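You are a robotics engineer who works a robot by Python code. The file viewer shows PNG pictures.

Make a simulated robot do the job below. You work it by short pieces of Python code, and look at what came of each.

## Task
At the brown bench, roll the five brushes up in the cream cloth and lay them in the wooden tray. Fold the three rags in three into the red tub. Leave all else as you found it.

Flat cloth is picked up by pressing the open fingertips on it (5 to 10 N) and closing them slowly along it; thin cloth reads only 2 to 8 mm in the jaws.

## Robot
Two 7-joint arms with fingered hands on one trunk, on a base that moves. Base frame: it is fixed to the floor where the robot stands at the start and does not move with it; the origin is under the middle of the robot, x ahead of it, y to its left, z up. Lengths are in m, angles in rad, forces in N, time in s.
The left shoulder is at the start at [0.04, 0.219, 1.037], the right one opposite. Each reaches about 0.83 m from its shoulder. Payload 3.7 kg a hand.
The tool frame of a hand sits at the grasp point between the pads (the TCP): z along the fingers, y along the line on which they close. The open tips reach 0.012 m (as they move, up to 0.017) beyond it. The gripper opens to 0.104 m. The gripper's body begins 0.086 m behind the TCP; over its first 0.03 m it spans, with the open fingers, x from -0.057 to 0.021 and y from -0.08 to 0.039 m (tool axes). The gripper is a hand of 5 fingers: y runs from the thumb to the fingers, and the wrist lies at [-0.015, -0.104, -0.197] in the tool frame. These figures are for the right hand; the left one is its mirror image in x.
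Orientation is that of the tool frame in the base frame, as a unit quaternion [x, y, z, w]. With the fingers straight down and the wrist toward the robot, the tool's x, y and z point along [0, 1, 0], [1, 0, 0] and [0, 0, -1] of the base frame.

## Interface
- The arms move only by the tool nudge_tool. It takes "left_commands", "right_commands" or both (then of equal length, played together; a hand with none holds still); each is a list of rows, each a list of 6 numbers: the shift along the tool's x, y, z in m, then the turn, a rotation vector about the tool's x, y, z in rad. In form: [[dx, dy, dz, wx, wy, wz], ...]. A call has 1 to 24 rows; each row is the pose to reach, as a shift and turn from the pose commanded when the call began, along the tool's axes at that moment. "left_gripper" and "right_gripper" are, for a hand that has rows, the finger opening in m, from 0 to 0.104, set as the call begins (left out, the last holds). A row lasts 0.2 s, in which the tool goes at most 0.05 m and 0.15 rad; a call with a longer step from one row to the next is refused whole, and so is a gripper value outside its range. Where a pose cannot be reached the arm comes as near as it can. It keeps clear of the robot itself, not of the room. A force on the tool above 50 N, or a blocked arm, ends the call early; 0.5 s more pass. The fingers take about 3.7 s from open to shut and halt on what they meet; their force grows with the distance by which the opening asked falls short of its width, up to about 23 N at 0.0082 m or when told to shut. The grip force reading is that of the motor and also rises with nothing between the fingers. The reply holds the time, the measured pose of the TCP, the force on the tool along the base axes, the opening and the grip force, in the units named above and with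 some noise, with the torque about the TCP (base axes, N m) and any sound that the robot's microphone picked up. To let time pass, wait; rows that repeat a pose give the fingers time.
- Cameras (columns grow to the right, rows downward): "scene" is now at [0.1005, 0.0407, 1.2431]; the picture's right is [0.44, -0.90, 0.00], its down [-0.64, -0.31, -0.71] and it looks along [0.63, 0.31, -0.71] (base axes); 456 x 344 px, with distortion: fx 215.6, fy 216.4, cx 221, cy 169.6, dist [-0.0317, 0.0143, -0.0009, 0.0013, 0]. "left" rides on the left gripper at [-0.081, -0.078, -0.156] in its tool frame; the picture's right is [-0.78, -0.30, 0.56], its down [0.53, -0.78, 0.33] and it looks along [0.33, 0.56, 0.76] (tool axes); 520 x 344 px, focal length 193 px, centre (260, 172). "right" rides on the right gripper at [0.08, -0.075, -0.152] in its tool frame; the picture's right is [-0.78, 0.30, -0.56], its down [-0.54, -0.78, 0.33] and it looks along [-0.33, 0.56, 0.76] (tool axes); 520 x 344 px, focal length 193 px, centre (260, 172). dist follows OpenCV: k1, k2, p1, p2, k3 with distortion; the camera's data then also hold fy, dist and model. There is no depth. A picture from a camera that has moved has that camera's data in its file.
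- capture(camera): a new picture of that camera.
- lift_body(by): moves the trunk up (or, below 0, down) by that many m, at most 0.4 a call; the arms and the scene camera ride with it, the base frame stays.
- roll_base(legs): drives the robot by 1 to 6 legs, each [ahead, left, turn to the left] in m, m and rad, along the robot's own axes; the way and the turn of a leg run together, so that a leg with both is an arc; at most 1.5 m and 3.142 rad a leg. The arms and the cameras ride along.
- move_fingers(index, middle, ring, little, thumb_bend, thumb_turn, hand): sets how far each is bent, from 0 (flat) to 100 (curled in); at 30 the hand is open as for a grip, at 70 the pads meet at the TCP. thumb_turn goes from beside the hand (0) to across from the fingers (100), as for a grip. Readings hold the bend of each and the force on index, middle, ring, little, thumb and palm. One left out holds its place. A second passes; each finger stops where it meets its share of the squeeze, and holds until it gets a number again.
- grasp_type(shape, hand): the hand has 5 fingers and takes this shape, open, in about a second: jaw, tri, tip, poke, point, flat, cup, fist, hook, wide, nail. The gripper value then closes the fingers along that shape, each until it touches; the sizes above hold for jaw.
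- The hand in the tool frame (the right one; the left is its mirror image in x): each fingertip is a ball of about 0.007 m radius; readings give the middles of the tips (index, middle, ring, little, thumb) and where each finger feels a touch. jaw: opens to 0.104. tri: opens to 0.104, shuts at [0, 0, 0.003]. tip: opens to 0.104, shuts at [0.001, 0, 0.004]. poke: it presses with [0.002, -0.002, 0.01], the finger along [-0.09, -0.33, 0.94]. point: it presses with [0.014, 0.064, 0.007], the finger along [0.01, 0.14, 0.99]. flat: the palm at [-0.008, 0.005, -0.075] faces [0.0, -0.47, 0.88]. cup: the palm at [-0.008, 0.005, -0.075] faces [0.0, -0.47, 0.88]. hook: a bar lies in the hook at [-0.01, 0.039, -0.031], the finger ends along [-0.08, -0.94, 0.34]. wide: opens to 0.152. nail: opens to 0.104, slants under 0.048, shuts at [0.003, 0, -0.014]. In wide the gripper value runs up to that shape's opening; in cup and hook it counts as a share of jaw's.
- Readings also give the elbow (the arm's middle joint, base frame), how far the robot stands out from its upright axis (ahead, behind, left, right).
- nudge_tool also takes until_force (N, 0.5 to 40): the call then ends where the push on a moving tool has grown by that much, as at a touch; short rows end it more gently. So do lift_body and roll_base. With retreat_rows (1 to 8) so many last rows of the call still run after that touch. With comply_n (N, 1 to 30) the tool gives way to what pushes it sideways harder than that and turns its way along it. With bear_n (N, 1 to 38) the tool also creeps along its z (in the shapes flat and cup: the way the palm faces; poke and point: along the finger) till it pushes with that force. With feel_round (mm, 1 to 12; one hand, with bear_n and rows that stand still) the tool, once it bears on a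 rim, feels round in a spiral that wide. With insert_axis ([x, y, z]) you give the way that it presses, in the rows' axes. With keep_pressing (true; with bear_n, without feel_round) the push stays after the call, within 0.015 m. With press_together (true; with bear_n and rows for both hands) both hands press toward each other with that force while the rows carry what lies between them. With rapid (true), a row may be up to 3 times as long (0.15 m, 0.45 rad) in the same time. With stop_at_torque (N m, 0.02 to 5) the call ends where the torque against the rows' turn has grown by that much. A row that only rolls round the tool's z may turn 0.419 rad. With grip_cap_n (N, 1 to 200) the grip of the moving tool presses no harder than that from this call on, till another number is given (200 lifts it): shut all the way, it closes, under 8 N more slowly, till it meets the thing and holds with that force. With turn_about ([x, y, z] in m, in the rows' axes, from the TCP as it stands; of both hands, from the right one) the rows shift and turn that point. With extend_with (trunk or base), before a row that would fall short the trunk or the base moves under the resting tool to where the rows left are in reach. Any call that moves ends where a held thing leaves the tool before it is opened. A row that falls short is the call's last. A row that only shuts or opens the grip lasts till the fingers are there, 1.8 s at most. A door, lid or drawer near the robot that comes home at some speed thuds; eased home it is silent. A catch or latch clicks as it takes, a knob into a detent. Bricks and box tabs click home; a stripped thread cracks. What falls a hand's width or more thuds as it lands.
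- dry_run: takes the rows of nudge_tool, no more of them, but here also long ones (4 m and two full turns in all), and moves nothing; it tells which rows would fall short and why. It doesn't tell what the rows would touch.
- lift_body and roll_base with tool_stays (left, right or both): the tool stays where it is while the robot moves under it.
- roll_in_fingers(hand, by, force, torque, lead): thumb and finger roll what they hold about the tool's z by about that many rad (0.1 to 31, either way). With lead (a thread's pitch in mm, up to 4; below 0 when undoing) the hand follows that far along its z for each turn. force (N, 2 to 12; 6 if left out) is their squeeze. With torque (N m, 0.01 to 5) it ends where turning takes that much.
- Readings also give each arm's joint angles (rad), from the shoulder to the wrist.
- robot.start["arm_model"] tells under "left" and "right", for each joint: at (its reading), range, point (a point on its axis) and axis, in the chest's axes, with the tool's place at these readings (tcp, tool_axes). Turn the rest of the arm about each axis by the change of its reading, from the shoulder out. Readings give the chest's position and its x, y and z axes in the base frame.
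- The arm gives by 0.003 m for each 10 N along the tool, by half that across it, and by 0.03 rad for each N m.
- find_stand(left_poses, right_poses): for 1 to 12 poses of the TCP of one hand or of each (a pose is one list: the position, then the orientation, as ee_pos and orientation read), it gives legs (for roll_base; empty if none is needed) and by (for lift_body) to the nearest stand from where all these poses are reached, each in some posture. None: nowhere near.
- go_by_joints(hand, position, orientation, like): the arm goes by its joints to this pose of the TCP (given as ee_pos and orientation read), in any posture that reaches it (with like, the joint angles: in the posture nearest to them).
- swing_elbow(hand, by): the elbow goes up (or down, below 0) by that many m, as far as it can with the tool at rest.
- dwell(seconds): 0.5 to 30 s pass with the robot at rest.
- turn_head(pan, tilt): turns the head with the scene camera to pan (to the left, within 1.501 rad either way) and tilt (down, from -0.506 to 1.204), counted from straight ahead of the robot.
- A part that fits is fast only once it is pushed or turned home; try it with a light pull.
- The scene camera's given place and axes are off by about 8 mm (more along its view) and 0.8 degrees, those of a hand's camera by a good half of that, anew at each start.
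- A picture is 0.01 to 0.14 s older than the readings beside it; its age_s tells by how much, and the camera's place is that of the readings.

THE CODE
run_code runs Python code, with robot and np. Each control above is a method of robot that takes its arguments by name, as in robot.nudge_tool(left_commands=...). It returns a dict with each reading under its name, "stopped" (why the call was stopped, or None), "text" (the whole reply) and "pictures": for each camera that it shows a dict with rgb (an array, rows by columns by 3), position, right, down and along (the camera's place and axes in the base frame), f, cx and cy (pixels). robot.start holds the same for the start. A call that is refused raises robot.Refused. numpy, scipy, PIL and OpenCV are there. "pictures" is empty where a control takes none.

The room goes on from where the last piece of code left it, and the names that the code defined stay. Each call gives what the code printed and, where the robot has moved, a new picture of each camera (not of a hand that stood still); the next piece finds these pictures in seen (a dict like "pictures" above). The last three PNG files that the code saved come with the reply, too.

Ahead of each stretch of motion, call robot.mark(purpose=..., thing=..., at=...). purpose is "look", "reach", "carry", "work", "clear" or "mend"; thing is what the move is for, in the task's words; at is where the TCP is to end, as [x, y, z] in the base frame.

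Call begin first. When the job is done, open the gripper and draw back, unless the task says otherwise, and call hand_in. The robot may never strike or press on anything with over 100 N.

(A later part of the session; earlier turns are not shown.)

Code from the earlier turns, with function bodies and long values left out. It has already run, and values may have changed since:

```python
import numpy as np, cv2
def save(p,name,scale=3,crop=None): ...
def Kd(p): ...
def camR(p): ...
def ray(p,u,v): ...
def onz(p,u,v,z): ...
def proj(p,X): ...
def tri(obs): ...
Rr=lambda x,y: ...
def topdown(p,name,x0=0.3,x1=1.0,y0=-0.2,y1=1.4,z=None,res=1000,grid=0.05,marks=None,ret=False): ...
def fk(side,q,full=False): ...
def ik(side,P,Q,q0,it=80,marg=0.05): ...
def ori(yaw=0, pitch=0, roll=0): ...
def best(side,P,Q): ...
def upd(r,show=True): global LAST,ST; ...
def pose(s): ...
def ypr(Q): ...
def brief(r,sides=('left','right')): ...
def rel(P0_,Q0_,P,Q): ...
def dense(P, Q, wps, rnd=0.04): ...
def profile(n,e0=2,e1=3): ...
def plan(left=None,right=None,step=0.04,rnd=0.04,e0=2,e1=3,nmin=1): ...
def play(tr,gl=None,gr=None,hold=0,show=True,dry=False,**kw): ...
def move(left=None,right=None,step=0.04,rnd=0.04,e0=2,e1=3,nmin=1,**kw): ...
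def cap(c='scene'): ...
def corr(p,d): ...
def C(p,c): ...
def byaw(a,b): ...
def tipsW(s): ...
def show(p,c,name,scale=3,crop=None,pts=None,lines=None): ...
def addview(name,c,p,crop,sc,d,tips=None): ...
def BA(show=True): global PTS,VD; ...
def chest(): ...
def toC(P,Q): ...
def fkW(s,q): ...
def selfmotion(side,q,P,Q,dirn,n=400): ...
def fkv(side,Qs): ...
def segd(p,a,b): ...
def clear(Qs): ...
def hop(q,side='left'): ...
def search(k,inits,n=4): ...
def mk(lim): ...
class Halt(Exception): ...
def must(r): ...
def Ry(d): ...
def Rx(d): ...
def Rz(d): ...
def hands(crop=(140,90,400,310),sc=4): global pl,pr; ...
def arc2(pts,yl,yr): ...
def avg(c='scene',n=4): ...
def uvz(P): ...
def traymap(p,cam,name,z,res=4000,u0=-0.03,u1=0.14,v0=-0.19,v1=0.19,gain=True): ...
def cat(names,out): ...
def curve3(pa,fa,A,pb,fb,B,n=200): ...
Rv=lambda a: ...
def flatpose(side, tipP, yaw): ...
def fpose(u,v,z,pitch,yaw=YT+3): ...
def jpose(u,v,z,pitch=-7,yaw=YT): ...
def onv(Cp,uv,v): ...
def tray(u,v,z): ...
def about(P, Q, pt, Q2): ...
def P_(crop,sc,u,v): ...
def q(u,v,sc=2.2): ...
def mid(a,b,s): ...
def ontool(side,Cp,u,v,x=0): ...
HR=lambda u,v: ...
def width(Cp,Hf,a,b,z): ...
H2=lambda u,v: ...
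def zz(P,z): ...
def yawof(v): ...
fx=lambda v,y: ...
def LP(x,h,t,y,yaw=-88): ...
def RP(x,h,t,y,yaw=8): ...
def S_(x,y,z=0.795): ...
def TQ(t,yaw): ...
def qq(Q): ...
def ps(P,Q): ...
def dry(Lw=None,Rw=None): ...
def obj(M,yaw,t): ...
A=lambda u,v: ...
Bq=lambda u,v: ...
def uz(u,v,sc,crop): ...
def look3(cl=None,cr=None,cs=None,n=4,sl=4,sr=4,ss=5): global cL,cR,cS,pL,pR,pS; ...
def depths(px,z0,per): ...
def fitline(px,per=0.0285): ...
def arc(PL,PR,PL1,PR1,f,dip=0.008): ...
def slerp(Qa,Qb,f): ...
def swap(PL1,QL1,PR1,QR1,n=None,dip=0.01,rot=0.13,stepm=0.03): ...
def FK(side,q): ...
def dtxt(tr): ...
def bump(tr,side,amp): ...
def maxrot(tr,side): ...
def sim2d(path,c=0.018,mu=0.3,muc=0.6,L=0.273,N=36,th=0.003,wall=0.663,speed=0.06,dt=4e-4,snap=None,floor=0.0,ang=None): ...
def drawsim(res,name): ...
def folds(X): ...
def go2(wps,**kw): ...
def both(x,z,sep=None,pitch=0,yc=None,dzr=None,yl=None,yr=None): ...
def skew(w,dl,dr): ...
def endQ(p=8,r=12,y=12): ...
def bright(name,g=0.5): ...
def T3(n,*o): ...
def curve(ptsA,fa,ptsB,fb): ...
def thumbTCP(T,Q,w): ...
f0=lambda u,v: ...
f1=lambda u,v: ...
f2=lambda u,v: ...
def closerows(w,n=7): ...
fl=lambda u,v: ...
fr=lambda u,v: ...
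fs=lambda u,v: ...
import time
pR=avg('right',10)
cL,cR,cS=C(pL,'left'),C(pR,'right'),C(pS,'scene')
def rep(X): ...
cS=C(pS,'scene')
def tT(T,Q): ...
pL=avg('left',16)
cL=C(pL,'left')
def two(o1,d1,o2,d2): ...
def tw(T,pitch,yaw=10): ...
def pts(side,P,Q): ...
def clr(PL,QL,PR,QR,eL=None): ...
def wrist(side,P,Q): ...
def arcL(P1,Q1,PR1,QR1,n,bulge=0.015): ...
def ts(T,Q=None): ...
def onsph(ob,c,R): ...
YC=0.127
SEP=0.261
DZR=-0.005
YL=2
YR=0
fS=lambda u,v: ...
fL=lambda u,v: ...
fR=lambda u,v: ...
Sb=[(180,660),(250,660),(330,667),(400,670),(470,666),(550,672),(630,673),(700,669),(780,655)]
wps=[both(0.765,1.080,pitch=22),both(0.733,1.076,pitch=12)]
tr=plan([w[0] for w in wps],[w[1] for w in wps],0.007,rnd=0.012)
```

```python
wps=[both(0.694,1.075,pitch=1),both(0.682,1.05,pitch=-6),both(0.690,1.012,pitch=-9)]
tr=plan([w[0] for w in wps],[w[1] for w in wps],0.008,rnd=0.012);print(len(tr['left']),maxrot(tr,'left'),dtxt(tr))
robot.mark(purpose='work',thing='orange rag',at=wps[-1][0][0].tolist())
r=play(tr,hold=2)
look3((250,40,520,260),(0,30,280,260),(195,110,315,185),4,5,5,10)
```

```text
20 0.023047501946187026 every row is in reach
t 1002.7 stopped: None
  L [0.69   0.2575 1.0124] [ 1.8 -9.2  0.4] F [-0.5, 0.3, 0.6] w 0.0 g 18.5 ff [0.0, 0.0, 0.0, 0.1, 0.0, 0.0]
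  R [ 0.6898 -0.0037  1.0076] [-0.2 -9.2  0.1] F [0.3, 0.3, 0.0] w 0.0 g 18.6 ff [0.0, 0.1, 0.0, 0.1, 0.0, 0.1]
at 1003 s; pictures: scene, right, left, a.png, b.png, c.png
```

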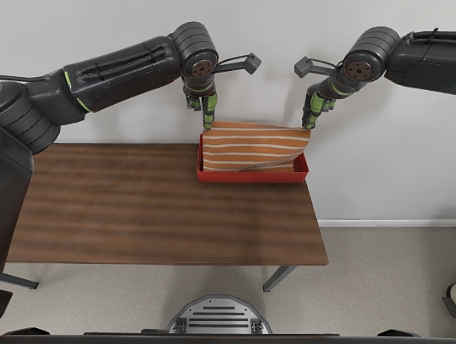

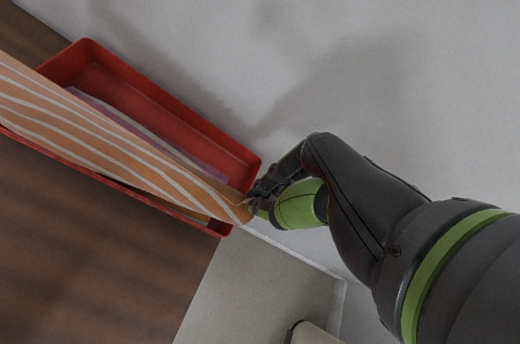

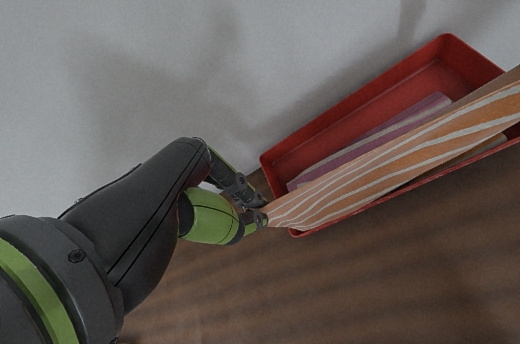

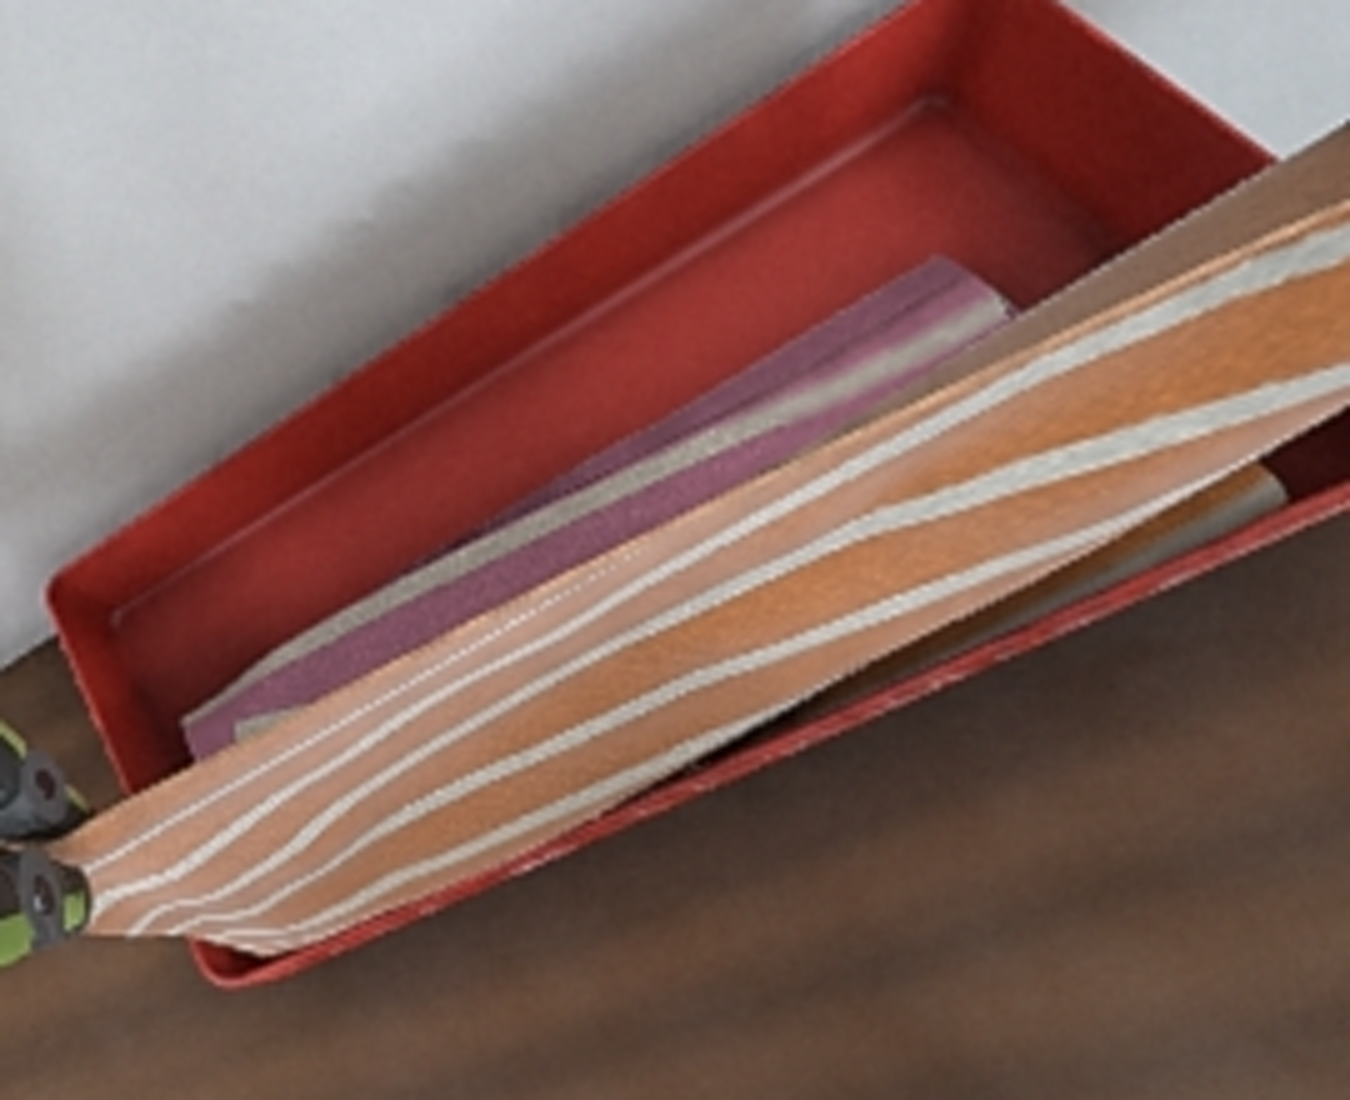

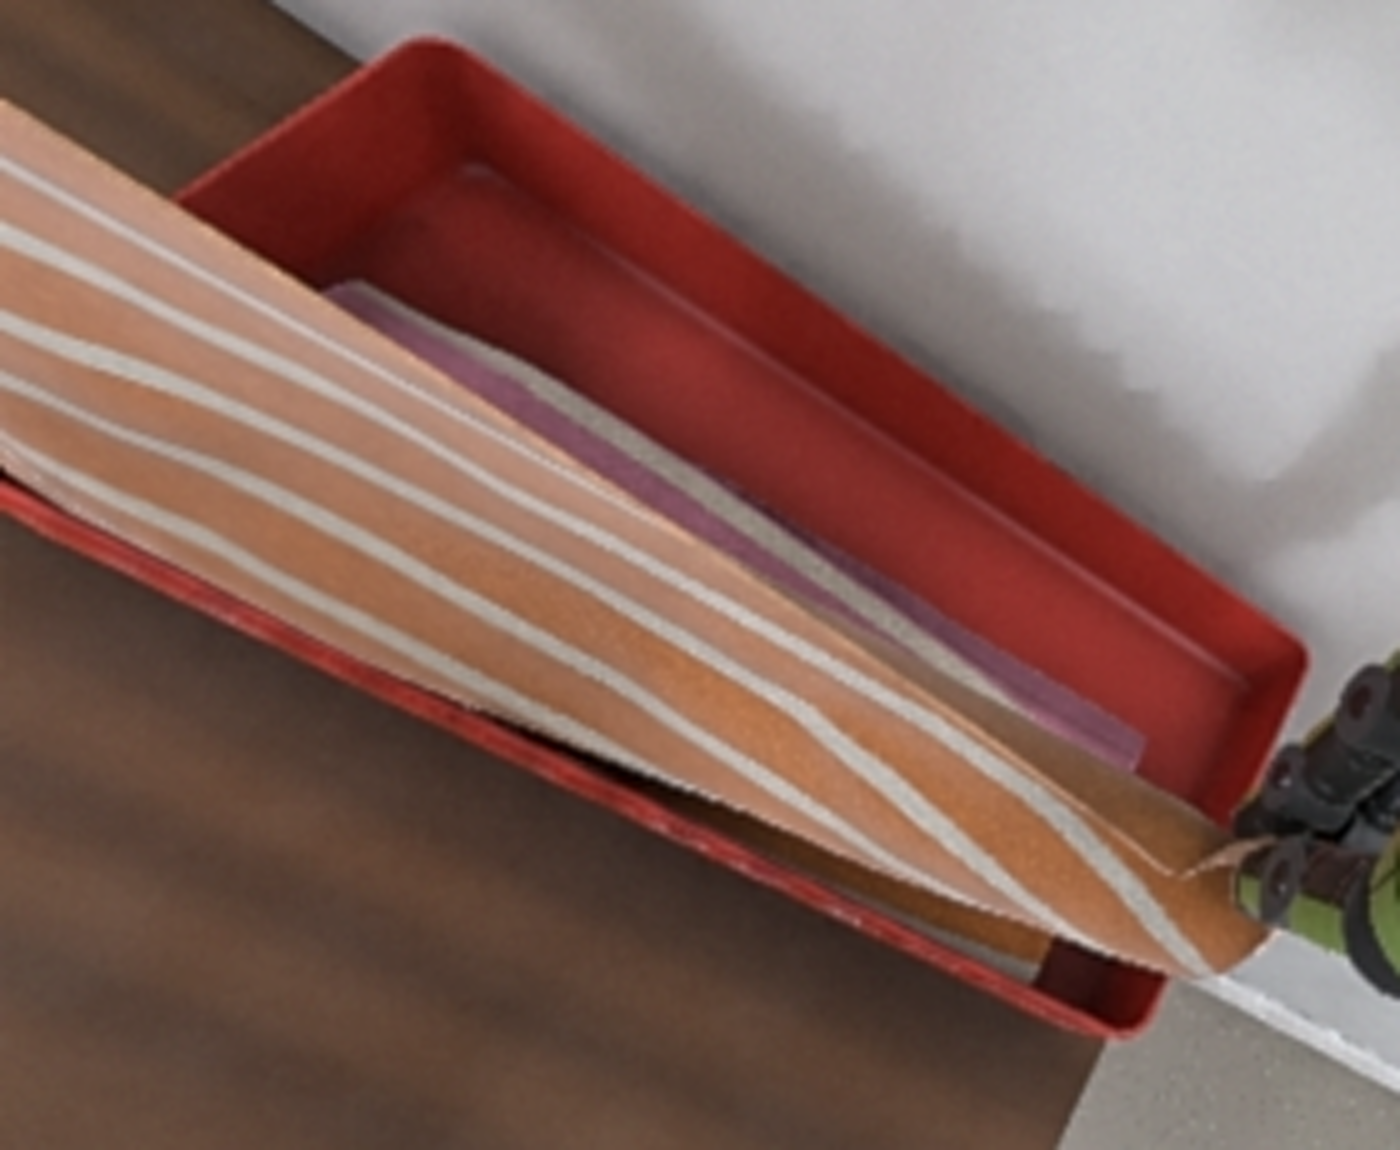

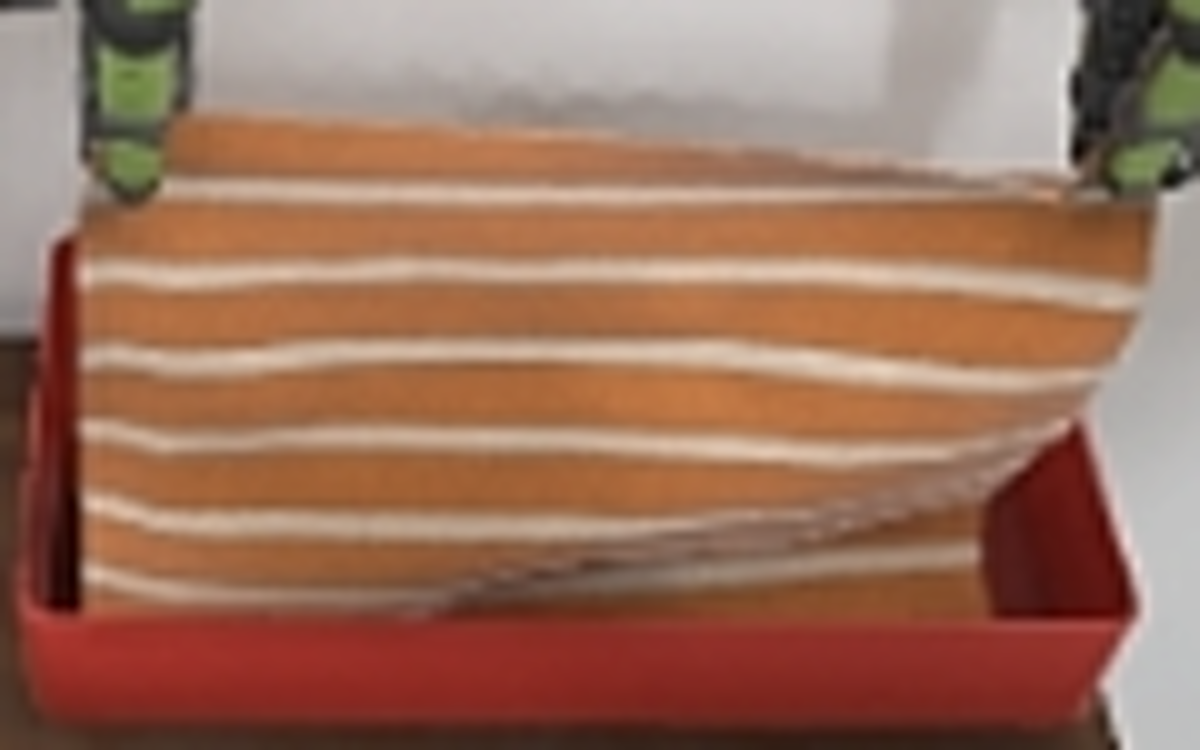

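```python
wps=[both(0.70,1.09,pitch=0),both(0.73,1.122,pitch=10),both(0.785,1.115,pitch=27),both(0.795,1.084,pitch=30)]
tr=plan([w[0] for w in wps],[w[1] for w in wps],0.014,rnd=0.025);print(len(tr['left']),maxrot(tr,'left'),dtxt(tr))
robot.mark(purpose='mend',thing='orange rag',at=wps[-1][0][0].tolist())
r=play(tr,hold=3);time.sleep(2)
look3((200,60,520,344),(0,20,320,344),(185,65,325,190),4,4,4,8)
```

```text
21 0.03990142380855249 every row is in reach
t 1007.5 stopped: None
  L [0.7949 0.2577 1.0842] [ 1.7 29.8 -0.9] F [-0.2, -0.8, 0.6] w 0.0 g 17.8 ff [0.0, 0.0, 0.0, 0.0, 0.0, 0.1]
  R [ 0.7946 -0.0028  1.0791] [ 0.3 30.  -0.1] F [0.8, -0.7, 0.5] w 0.0 g 17.4 ff [0.0, 0.0, 0.0, 0.0, 0.1, 0.0]
at 1008 s; pictures: scene, right, left, a.png, b.png, c.png
```

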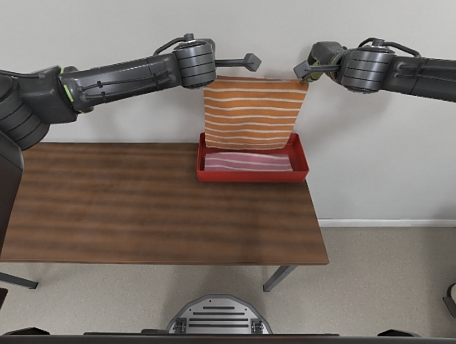

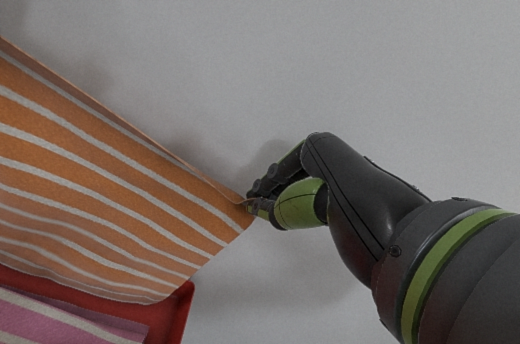

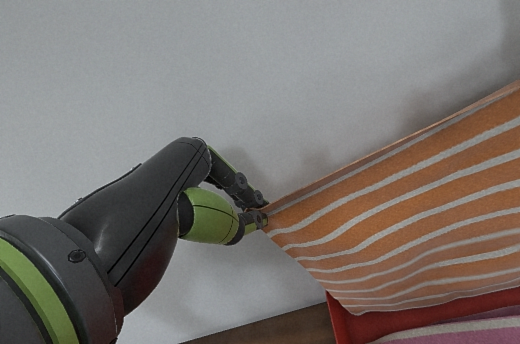

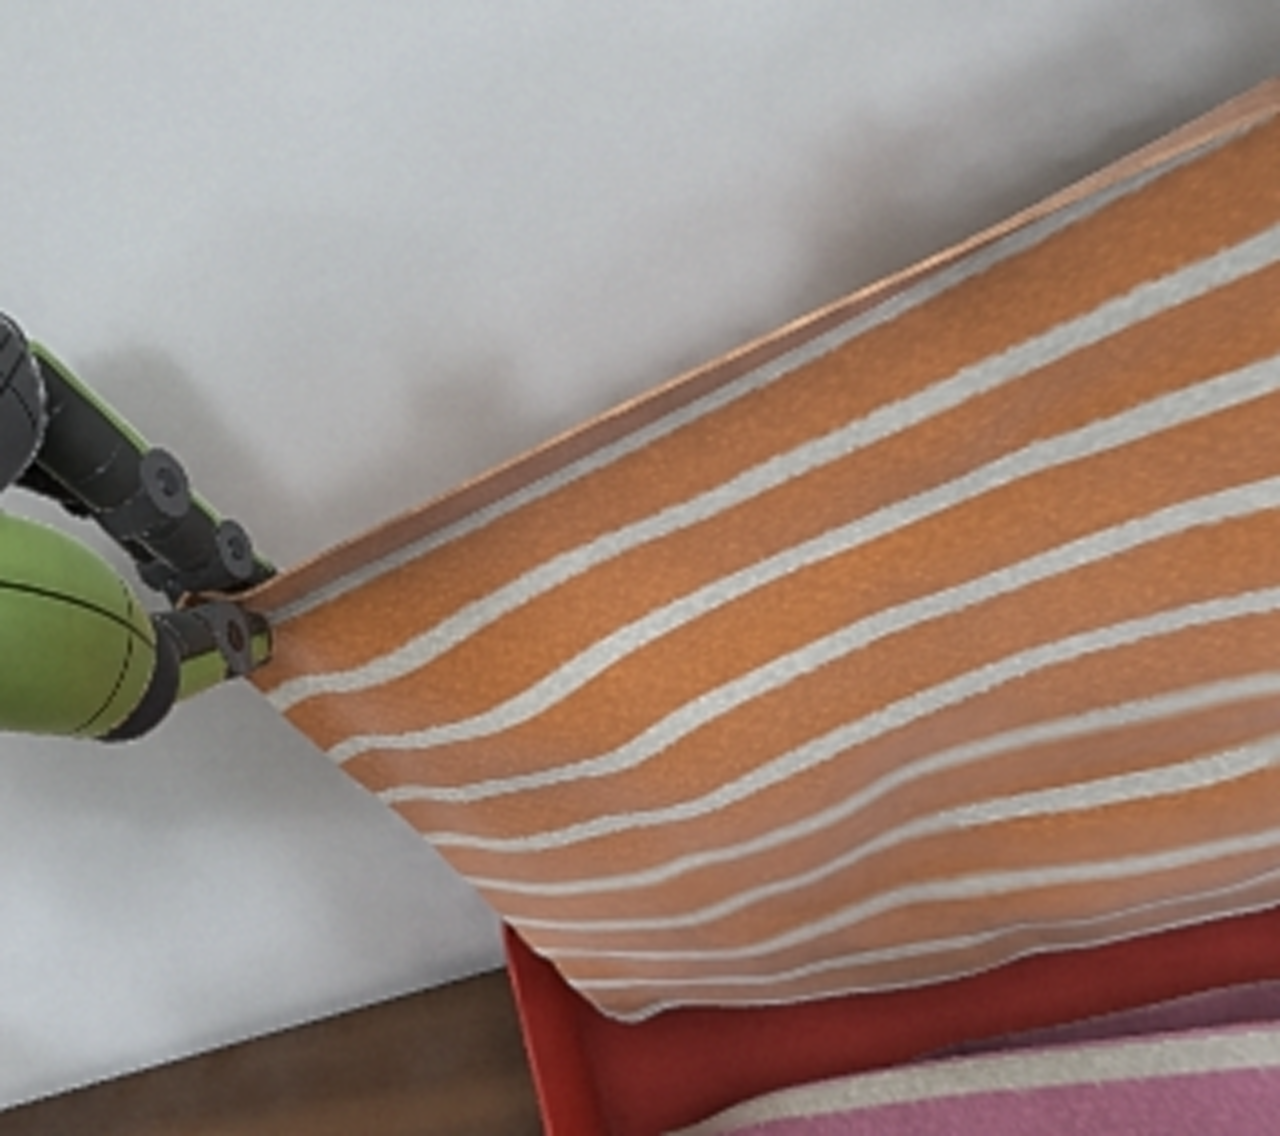

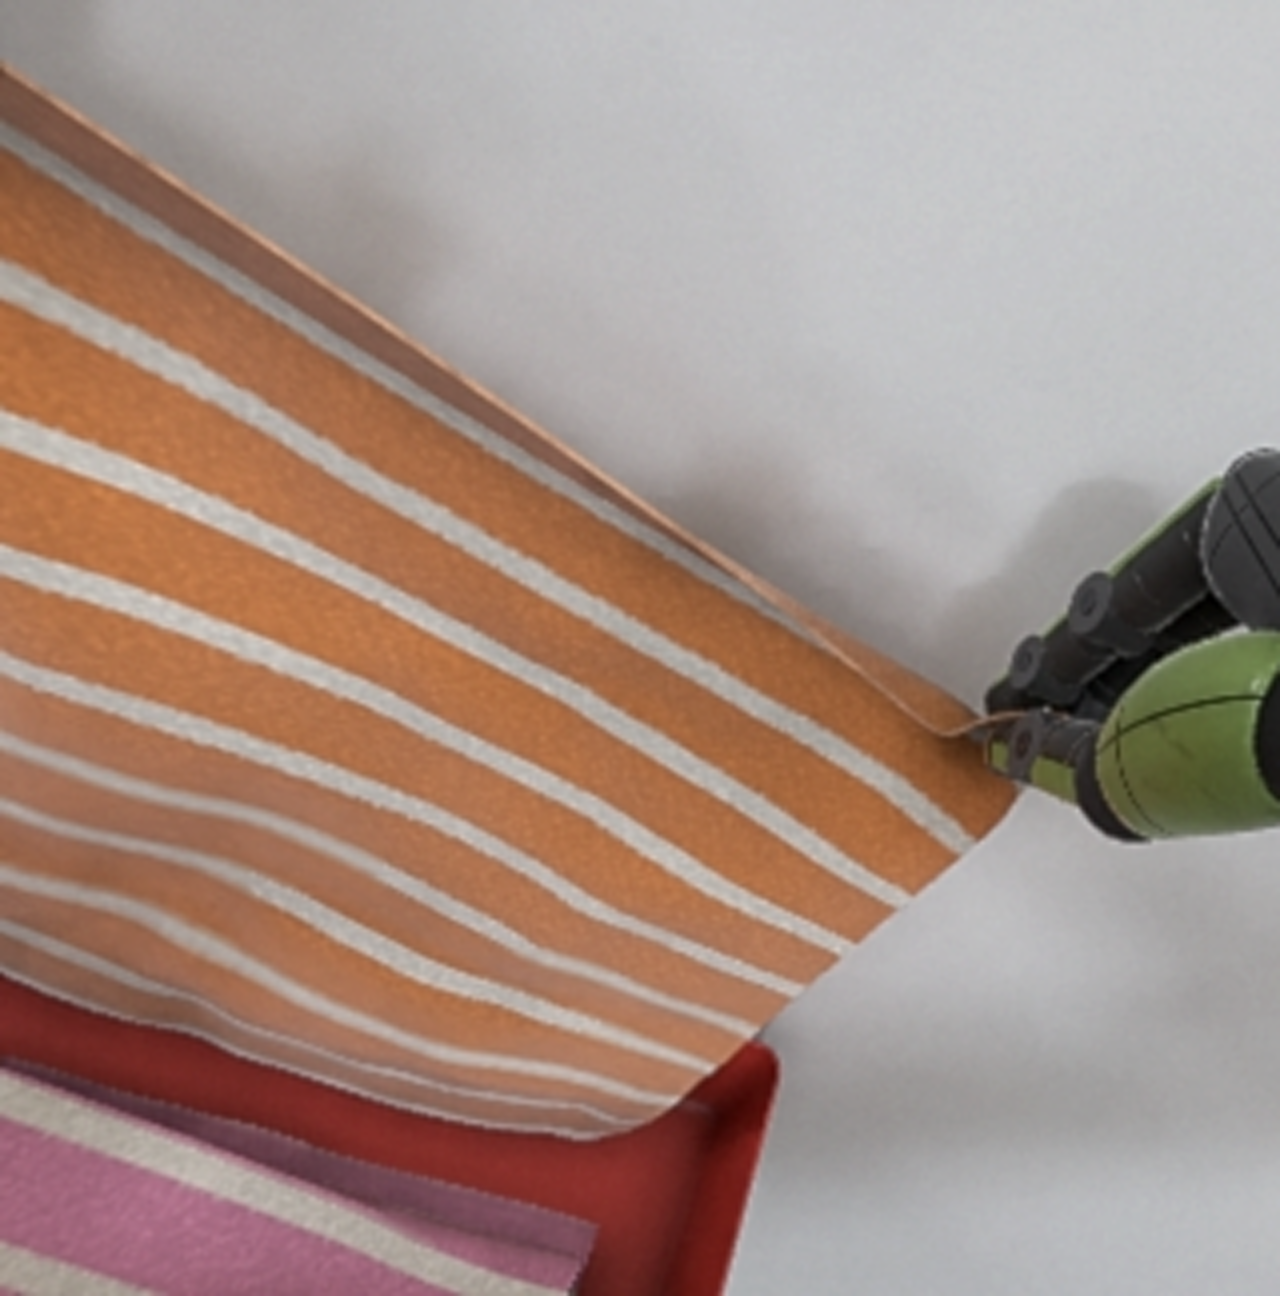

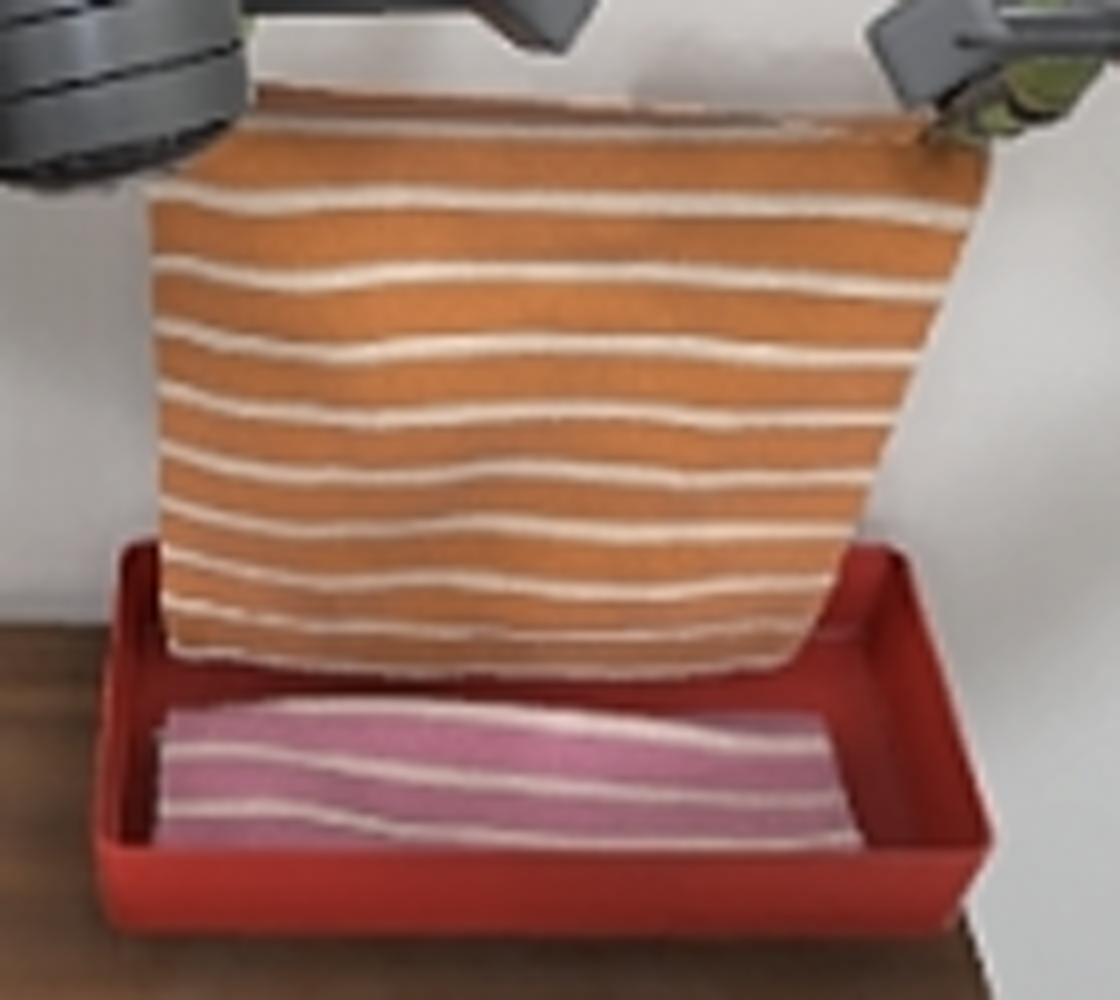

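```python
import inspect
print(pose('left')); print(pose('right'))
print(YC,SEP,DZR,YL,YR)
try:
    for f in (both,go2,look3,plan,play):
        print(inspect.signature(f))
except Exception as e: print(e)
look3((200,0,520,344),(0,0,320,344),(175,70,335,200),4,3,3,6)
```

```text
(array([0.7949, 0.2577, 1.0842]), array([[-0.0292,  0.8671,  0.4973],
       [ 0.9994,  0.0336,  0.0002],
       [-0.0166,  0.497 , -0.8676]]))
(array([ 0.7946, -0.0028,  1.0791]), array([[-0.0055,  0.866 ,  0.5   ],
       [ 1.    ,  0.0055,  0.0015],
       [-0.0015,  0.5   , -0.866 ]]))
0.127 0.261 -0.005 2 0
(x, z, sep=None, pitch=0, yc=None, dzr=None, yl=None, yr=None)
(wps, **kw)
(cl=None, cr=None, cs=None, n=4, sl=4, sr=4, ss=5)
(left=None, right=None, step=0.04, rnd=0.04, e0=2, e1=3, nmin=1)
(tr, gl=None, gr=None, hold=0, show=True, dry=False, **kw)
at 1008 s; pictures: a.png, b.png, c.png
```

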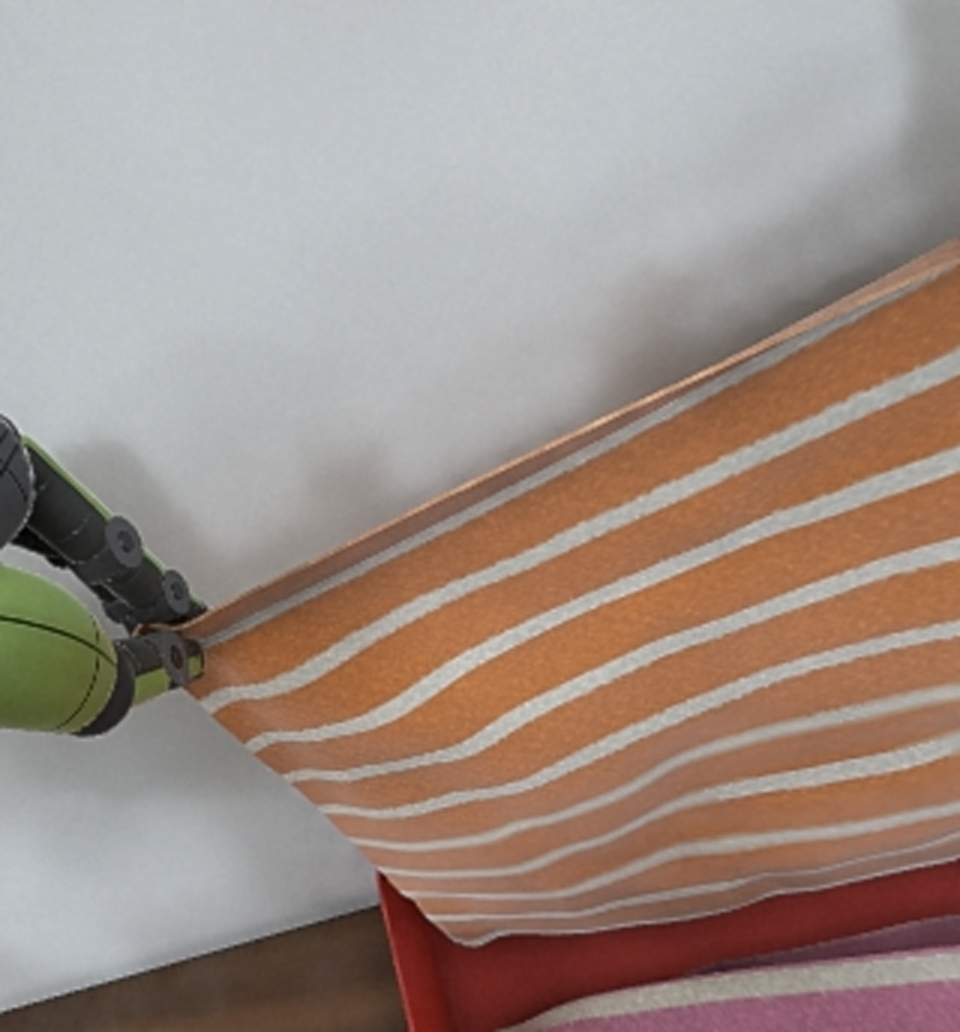

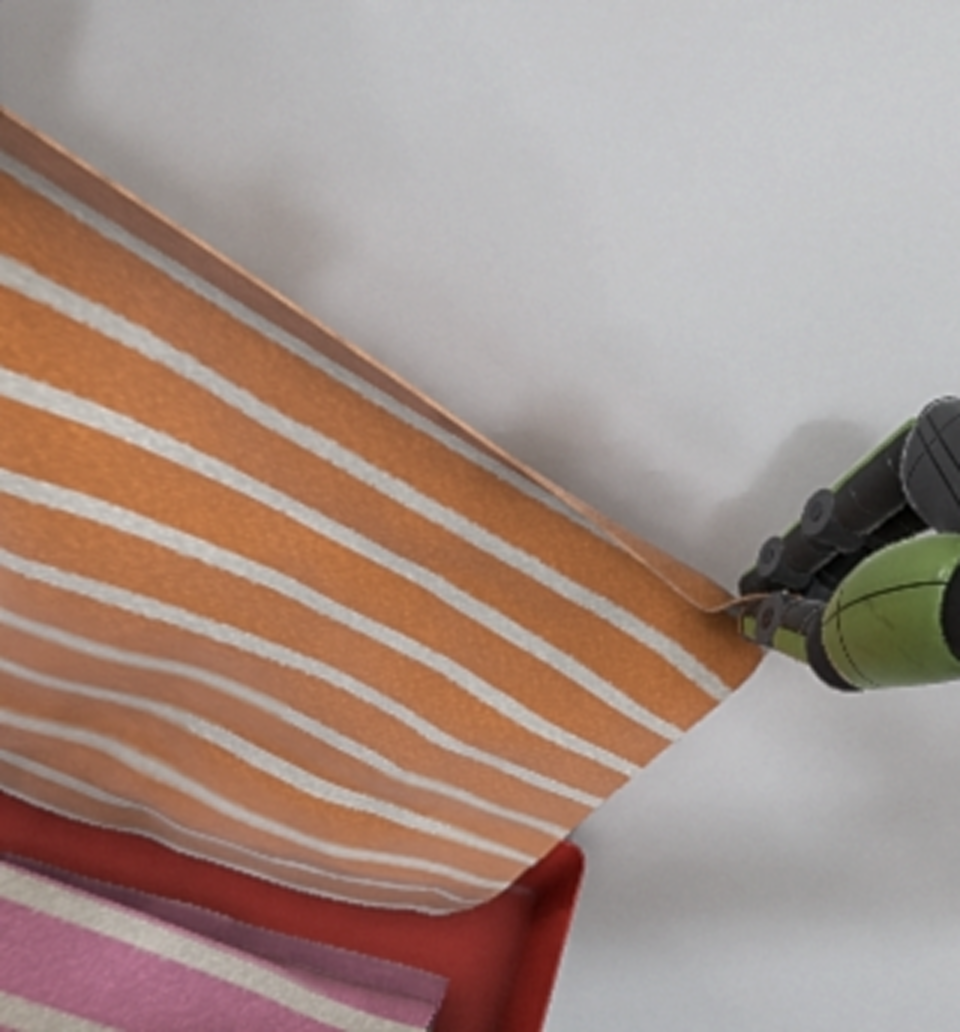

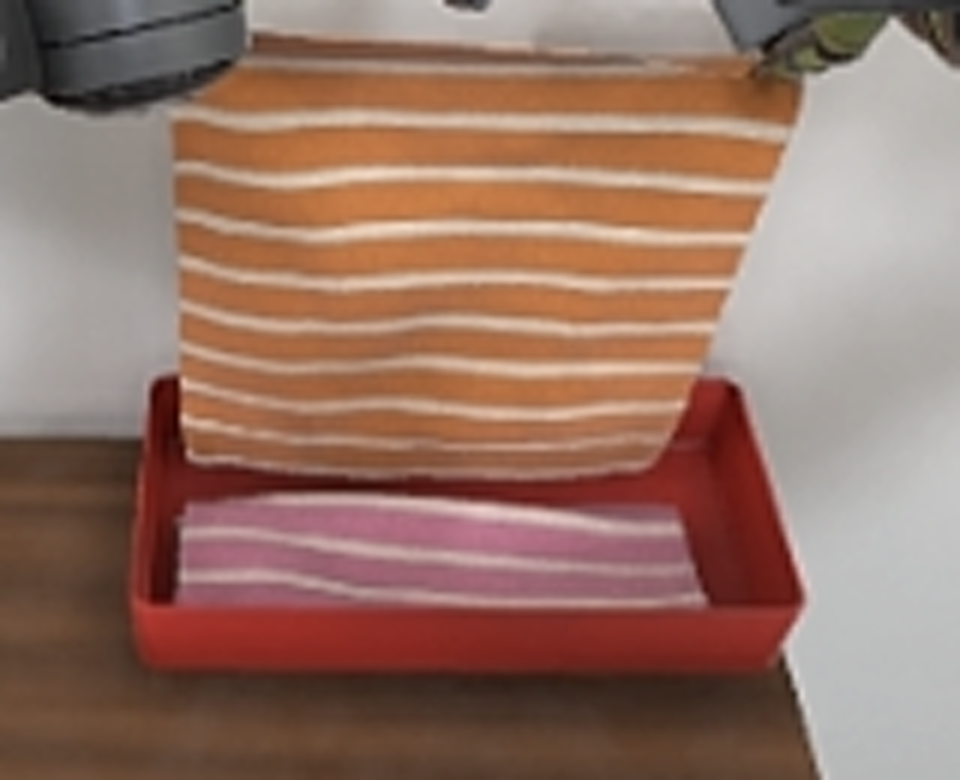

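```python
robot.mark(purpose="work",thing="orange rag: lay its first third on the stack in the red tub",at=[0.703,0.258,1.008])
wps=[both(0.765,1.080,pitch=22),both(0.735,1.075,pitch=12),both(0.713,1.059,pitch=4),both(0.695,1.037,pitch=-5),both(0.702,1.010,pitch=-8)]
tr=plan([w[0] for w in wps],[w[1] for w in wps],0.0075,rnd=0.012)
print(dtxt(tr))
r=play(tr,hold=2)
look3((250,40,520,300),(0,30,280,300),(195,110,315,185),4,4,4,10)
```

```text
every row is in reach
t 1015.8 stopped: None
  L [0.7022 0.2572 1.0098] [ 2.  -7.6  0.1] F [-0.4, 0.4, 0.5] w 0.0 g 18.5 ff [0.0, 0.0, 0.1, 0.0, 0.0, 0.0]
  R [ 0.7021 -0.0039  1.0044] [-0.1 -8.  -0.2] F [0.4, -0.3, 0.2] w 0.0 g 18.1 ff [0.1, 0.0, 0.0, 0.1, 0.0, 0.0]
at 1016 s; pictures: scene, right, left, a.png, b.png, c.png
```

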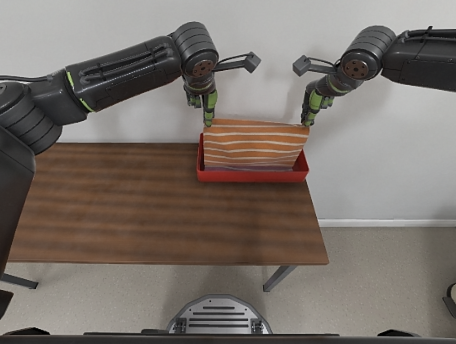

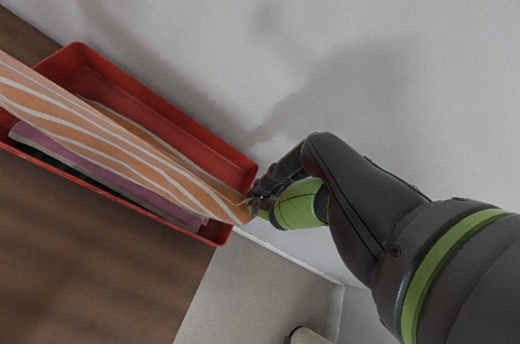

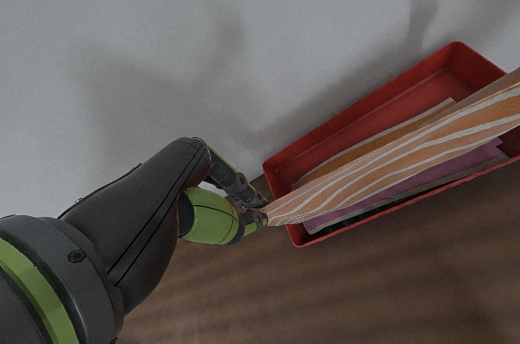

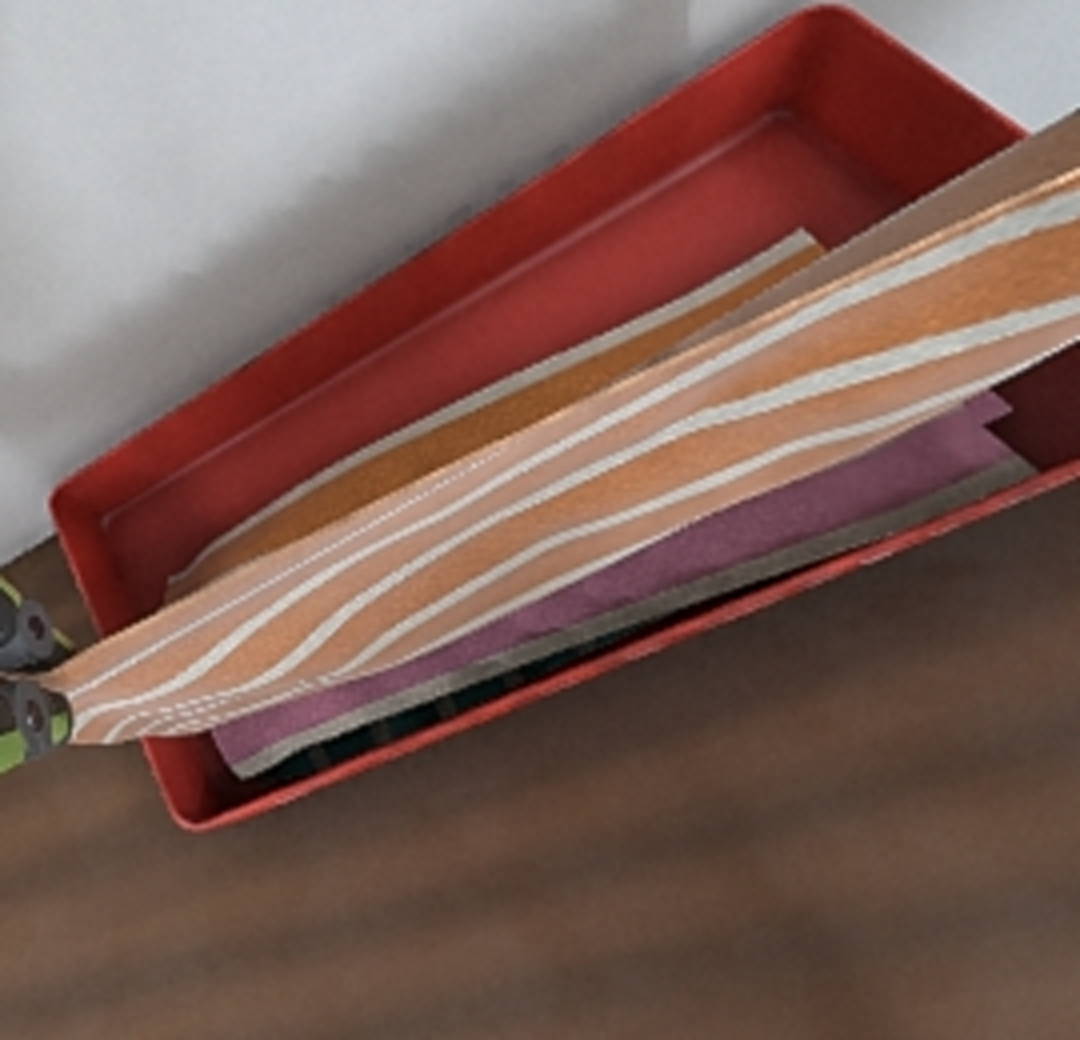

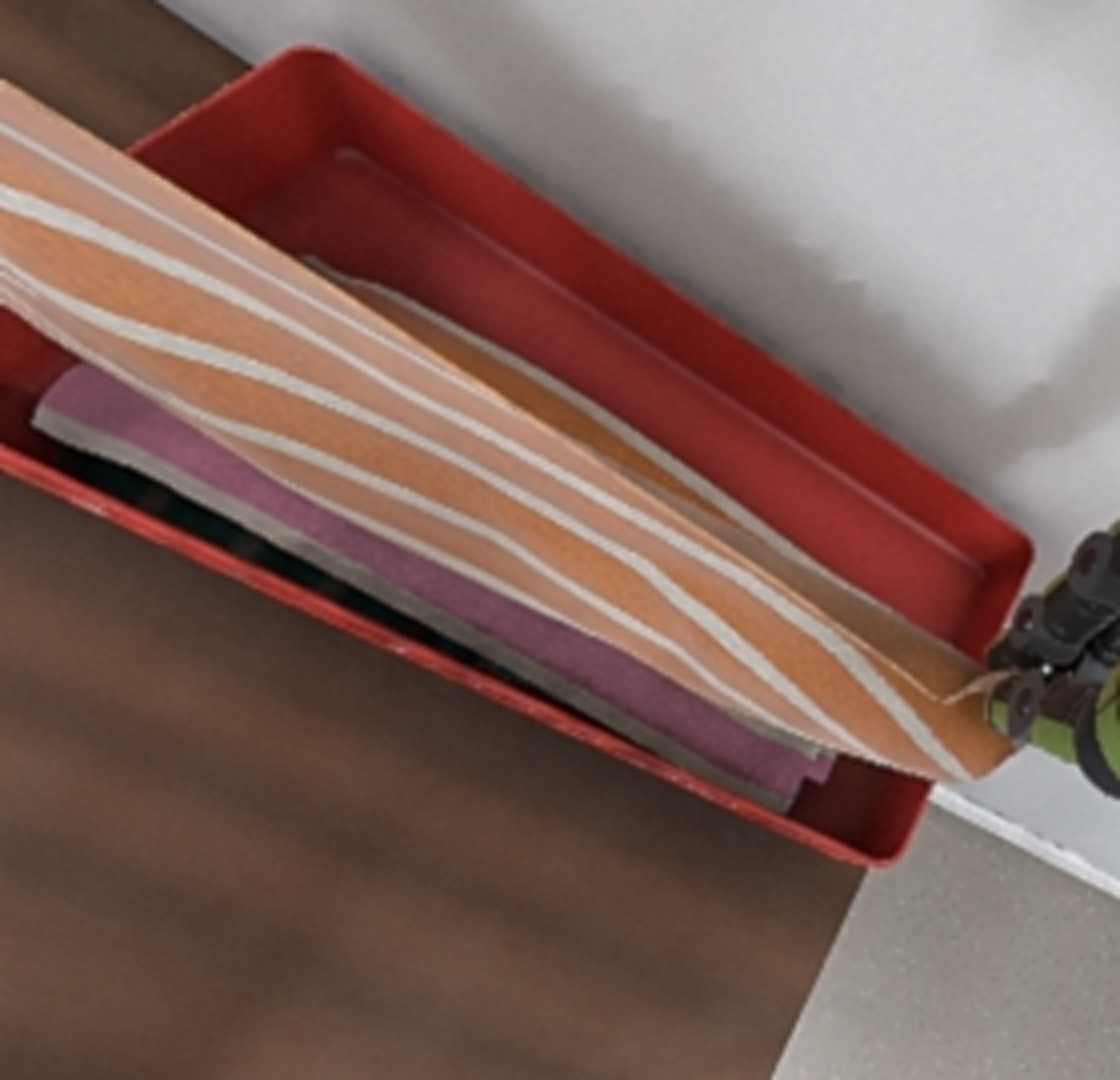

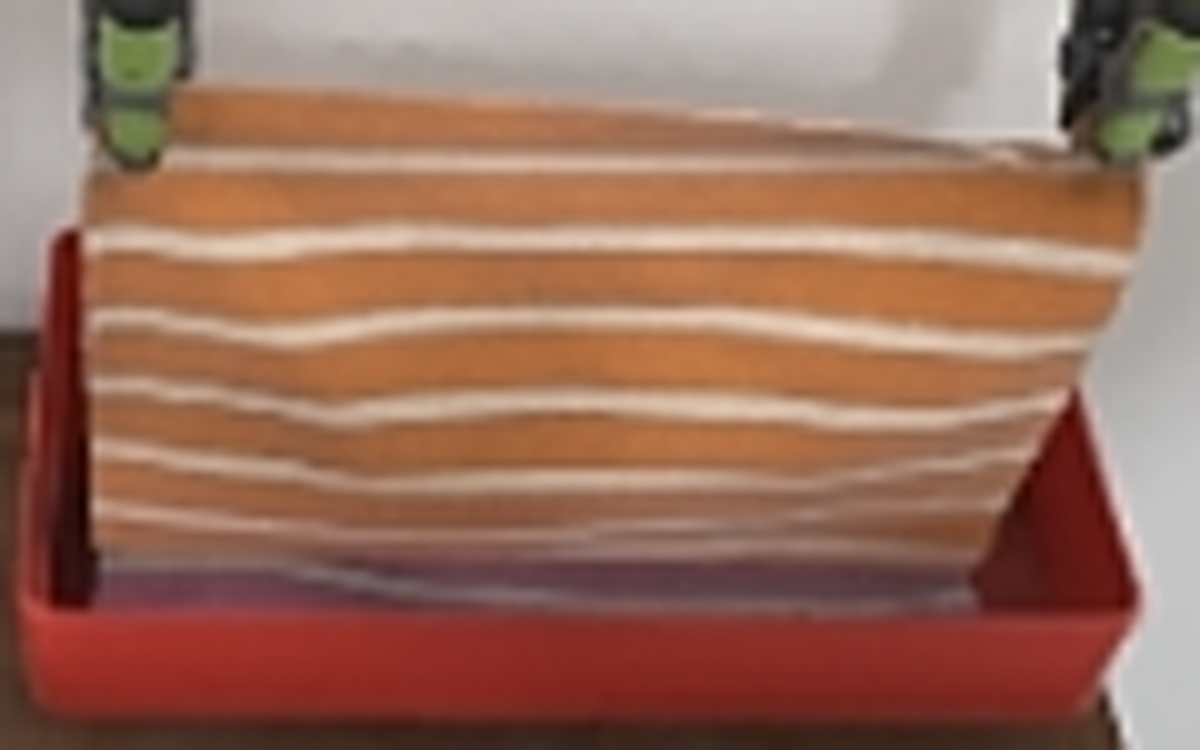

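```python
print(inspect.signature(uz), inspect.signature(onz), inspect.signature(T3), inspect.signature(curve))
cropL=(250,40,520,300); cropR=(0,30,280,300)
def ray(p,u,v):
    d=np.array(p['along'])+np.array(p['right'])*(u-p['cx'])/p['f']+np.array(p['down'])*(v-p['cy'])/p['f']
    return np.array(p['position']),d/np.linalg.norm(d)
def hitz(p,u,v,z):
    o,d=ray(p,u,v); return o+d*(z-o[2])/d[2]
def zz(u,v,s,c): return (c[0]+u/s-0.5,c[1]+v/s-0.5)
for nm,(u,v) in dict(hemR=(803,229),h2=(600,337),h3=(400,425),h4=(260,505),hemL=(168,577),pinkNL=(240,778),pinkNR=(1030,462),tubFL=(50,495),tubNL=(190,828),tubFR=(825,3)).items():
    z=0.84 if nm.startswith('tub') else 0.797
    print('L',nm,np.round(hitz(pL,*zz(u,v,4,cropL),z),3))
for nm,(u,v) in dict(hemL=(310,257),h2=(420,302),h3=(600,402),h4=(760,522),pinkNL=(33,422),pinkNR=(790,812),tubFL=(305,45),tubFR=(1033,545),tubNR=(885,866)).items():
    z=0.84 if nm.startswith('tub') else 0.797
    print('R',nm,np.round(hitz(pR,*zz(u,v,4,cropR),z),3))
```

```text
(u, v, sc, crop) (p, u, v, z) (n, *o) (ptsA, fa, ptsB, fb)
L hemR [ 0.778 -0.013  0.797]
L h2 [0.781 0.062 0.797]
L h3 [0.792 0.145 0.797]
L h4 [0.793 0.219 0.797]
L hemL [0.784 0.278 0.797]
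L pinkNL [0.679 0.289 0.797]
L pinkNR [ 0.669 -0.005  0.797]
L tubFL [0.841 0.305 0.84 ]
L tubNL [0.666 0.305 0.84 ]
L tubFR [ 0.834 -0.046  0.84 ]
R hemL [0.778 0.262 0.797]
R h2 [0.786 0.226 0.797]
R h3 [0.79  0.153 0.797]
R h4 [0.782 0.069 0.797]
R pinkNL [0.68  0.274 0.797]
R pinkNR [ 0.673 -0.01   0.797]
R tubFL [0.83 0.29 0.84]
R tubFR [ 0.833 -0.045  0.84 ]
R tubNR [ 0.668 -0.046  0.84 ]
at 1016 s; pictures: none, as the robot has not moved
```

```python
robot.mark(purpose="work",thing="orange rag: fold the second third back over the first",at=[0.792,0.258,0.893])
wps=[both(0.706,0.999,pitch=-6),both(0.79,0.923,pitch=18),both(0.792,0.895,pitch=18)]
tr=plan([w[0] for w in wps],[w[1] for w in wps],0.01,rnd=0.012)
print(dtxt(tr))
r=play(tr,hold=2)
look3((200,0,520,344),(0,0,320,344),(195,115,315,190),4,3,3,10)
```

```text
every row is in reach
t 1020.5 stopped: None
  L [0.7921 0.2577 0.894 ] [ 2.1 17.8 -0.4] F [-0.2, -0.6, 0.7] w 0.0 g 18.1 ff [0.0, 0.1, 0.1, 0.1, 0.1, 0.0]
  R [ 0.792  -0.0026  0.8903] [ 0.2 17.9  0.5] F [1.0, -0.2, 0.4] w 0.0 g 17.5 ff [0.1, 0.1, 0.1, 0.0, 0.1, 0.1]
at 1021 s; pictures: scene, right, left, a.png, b.png, c.png
```

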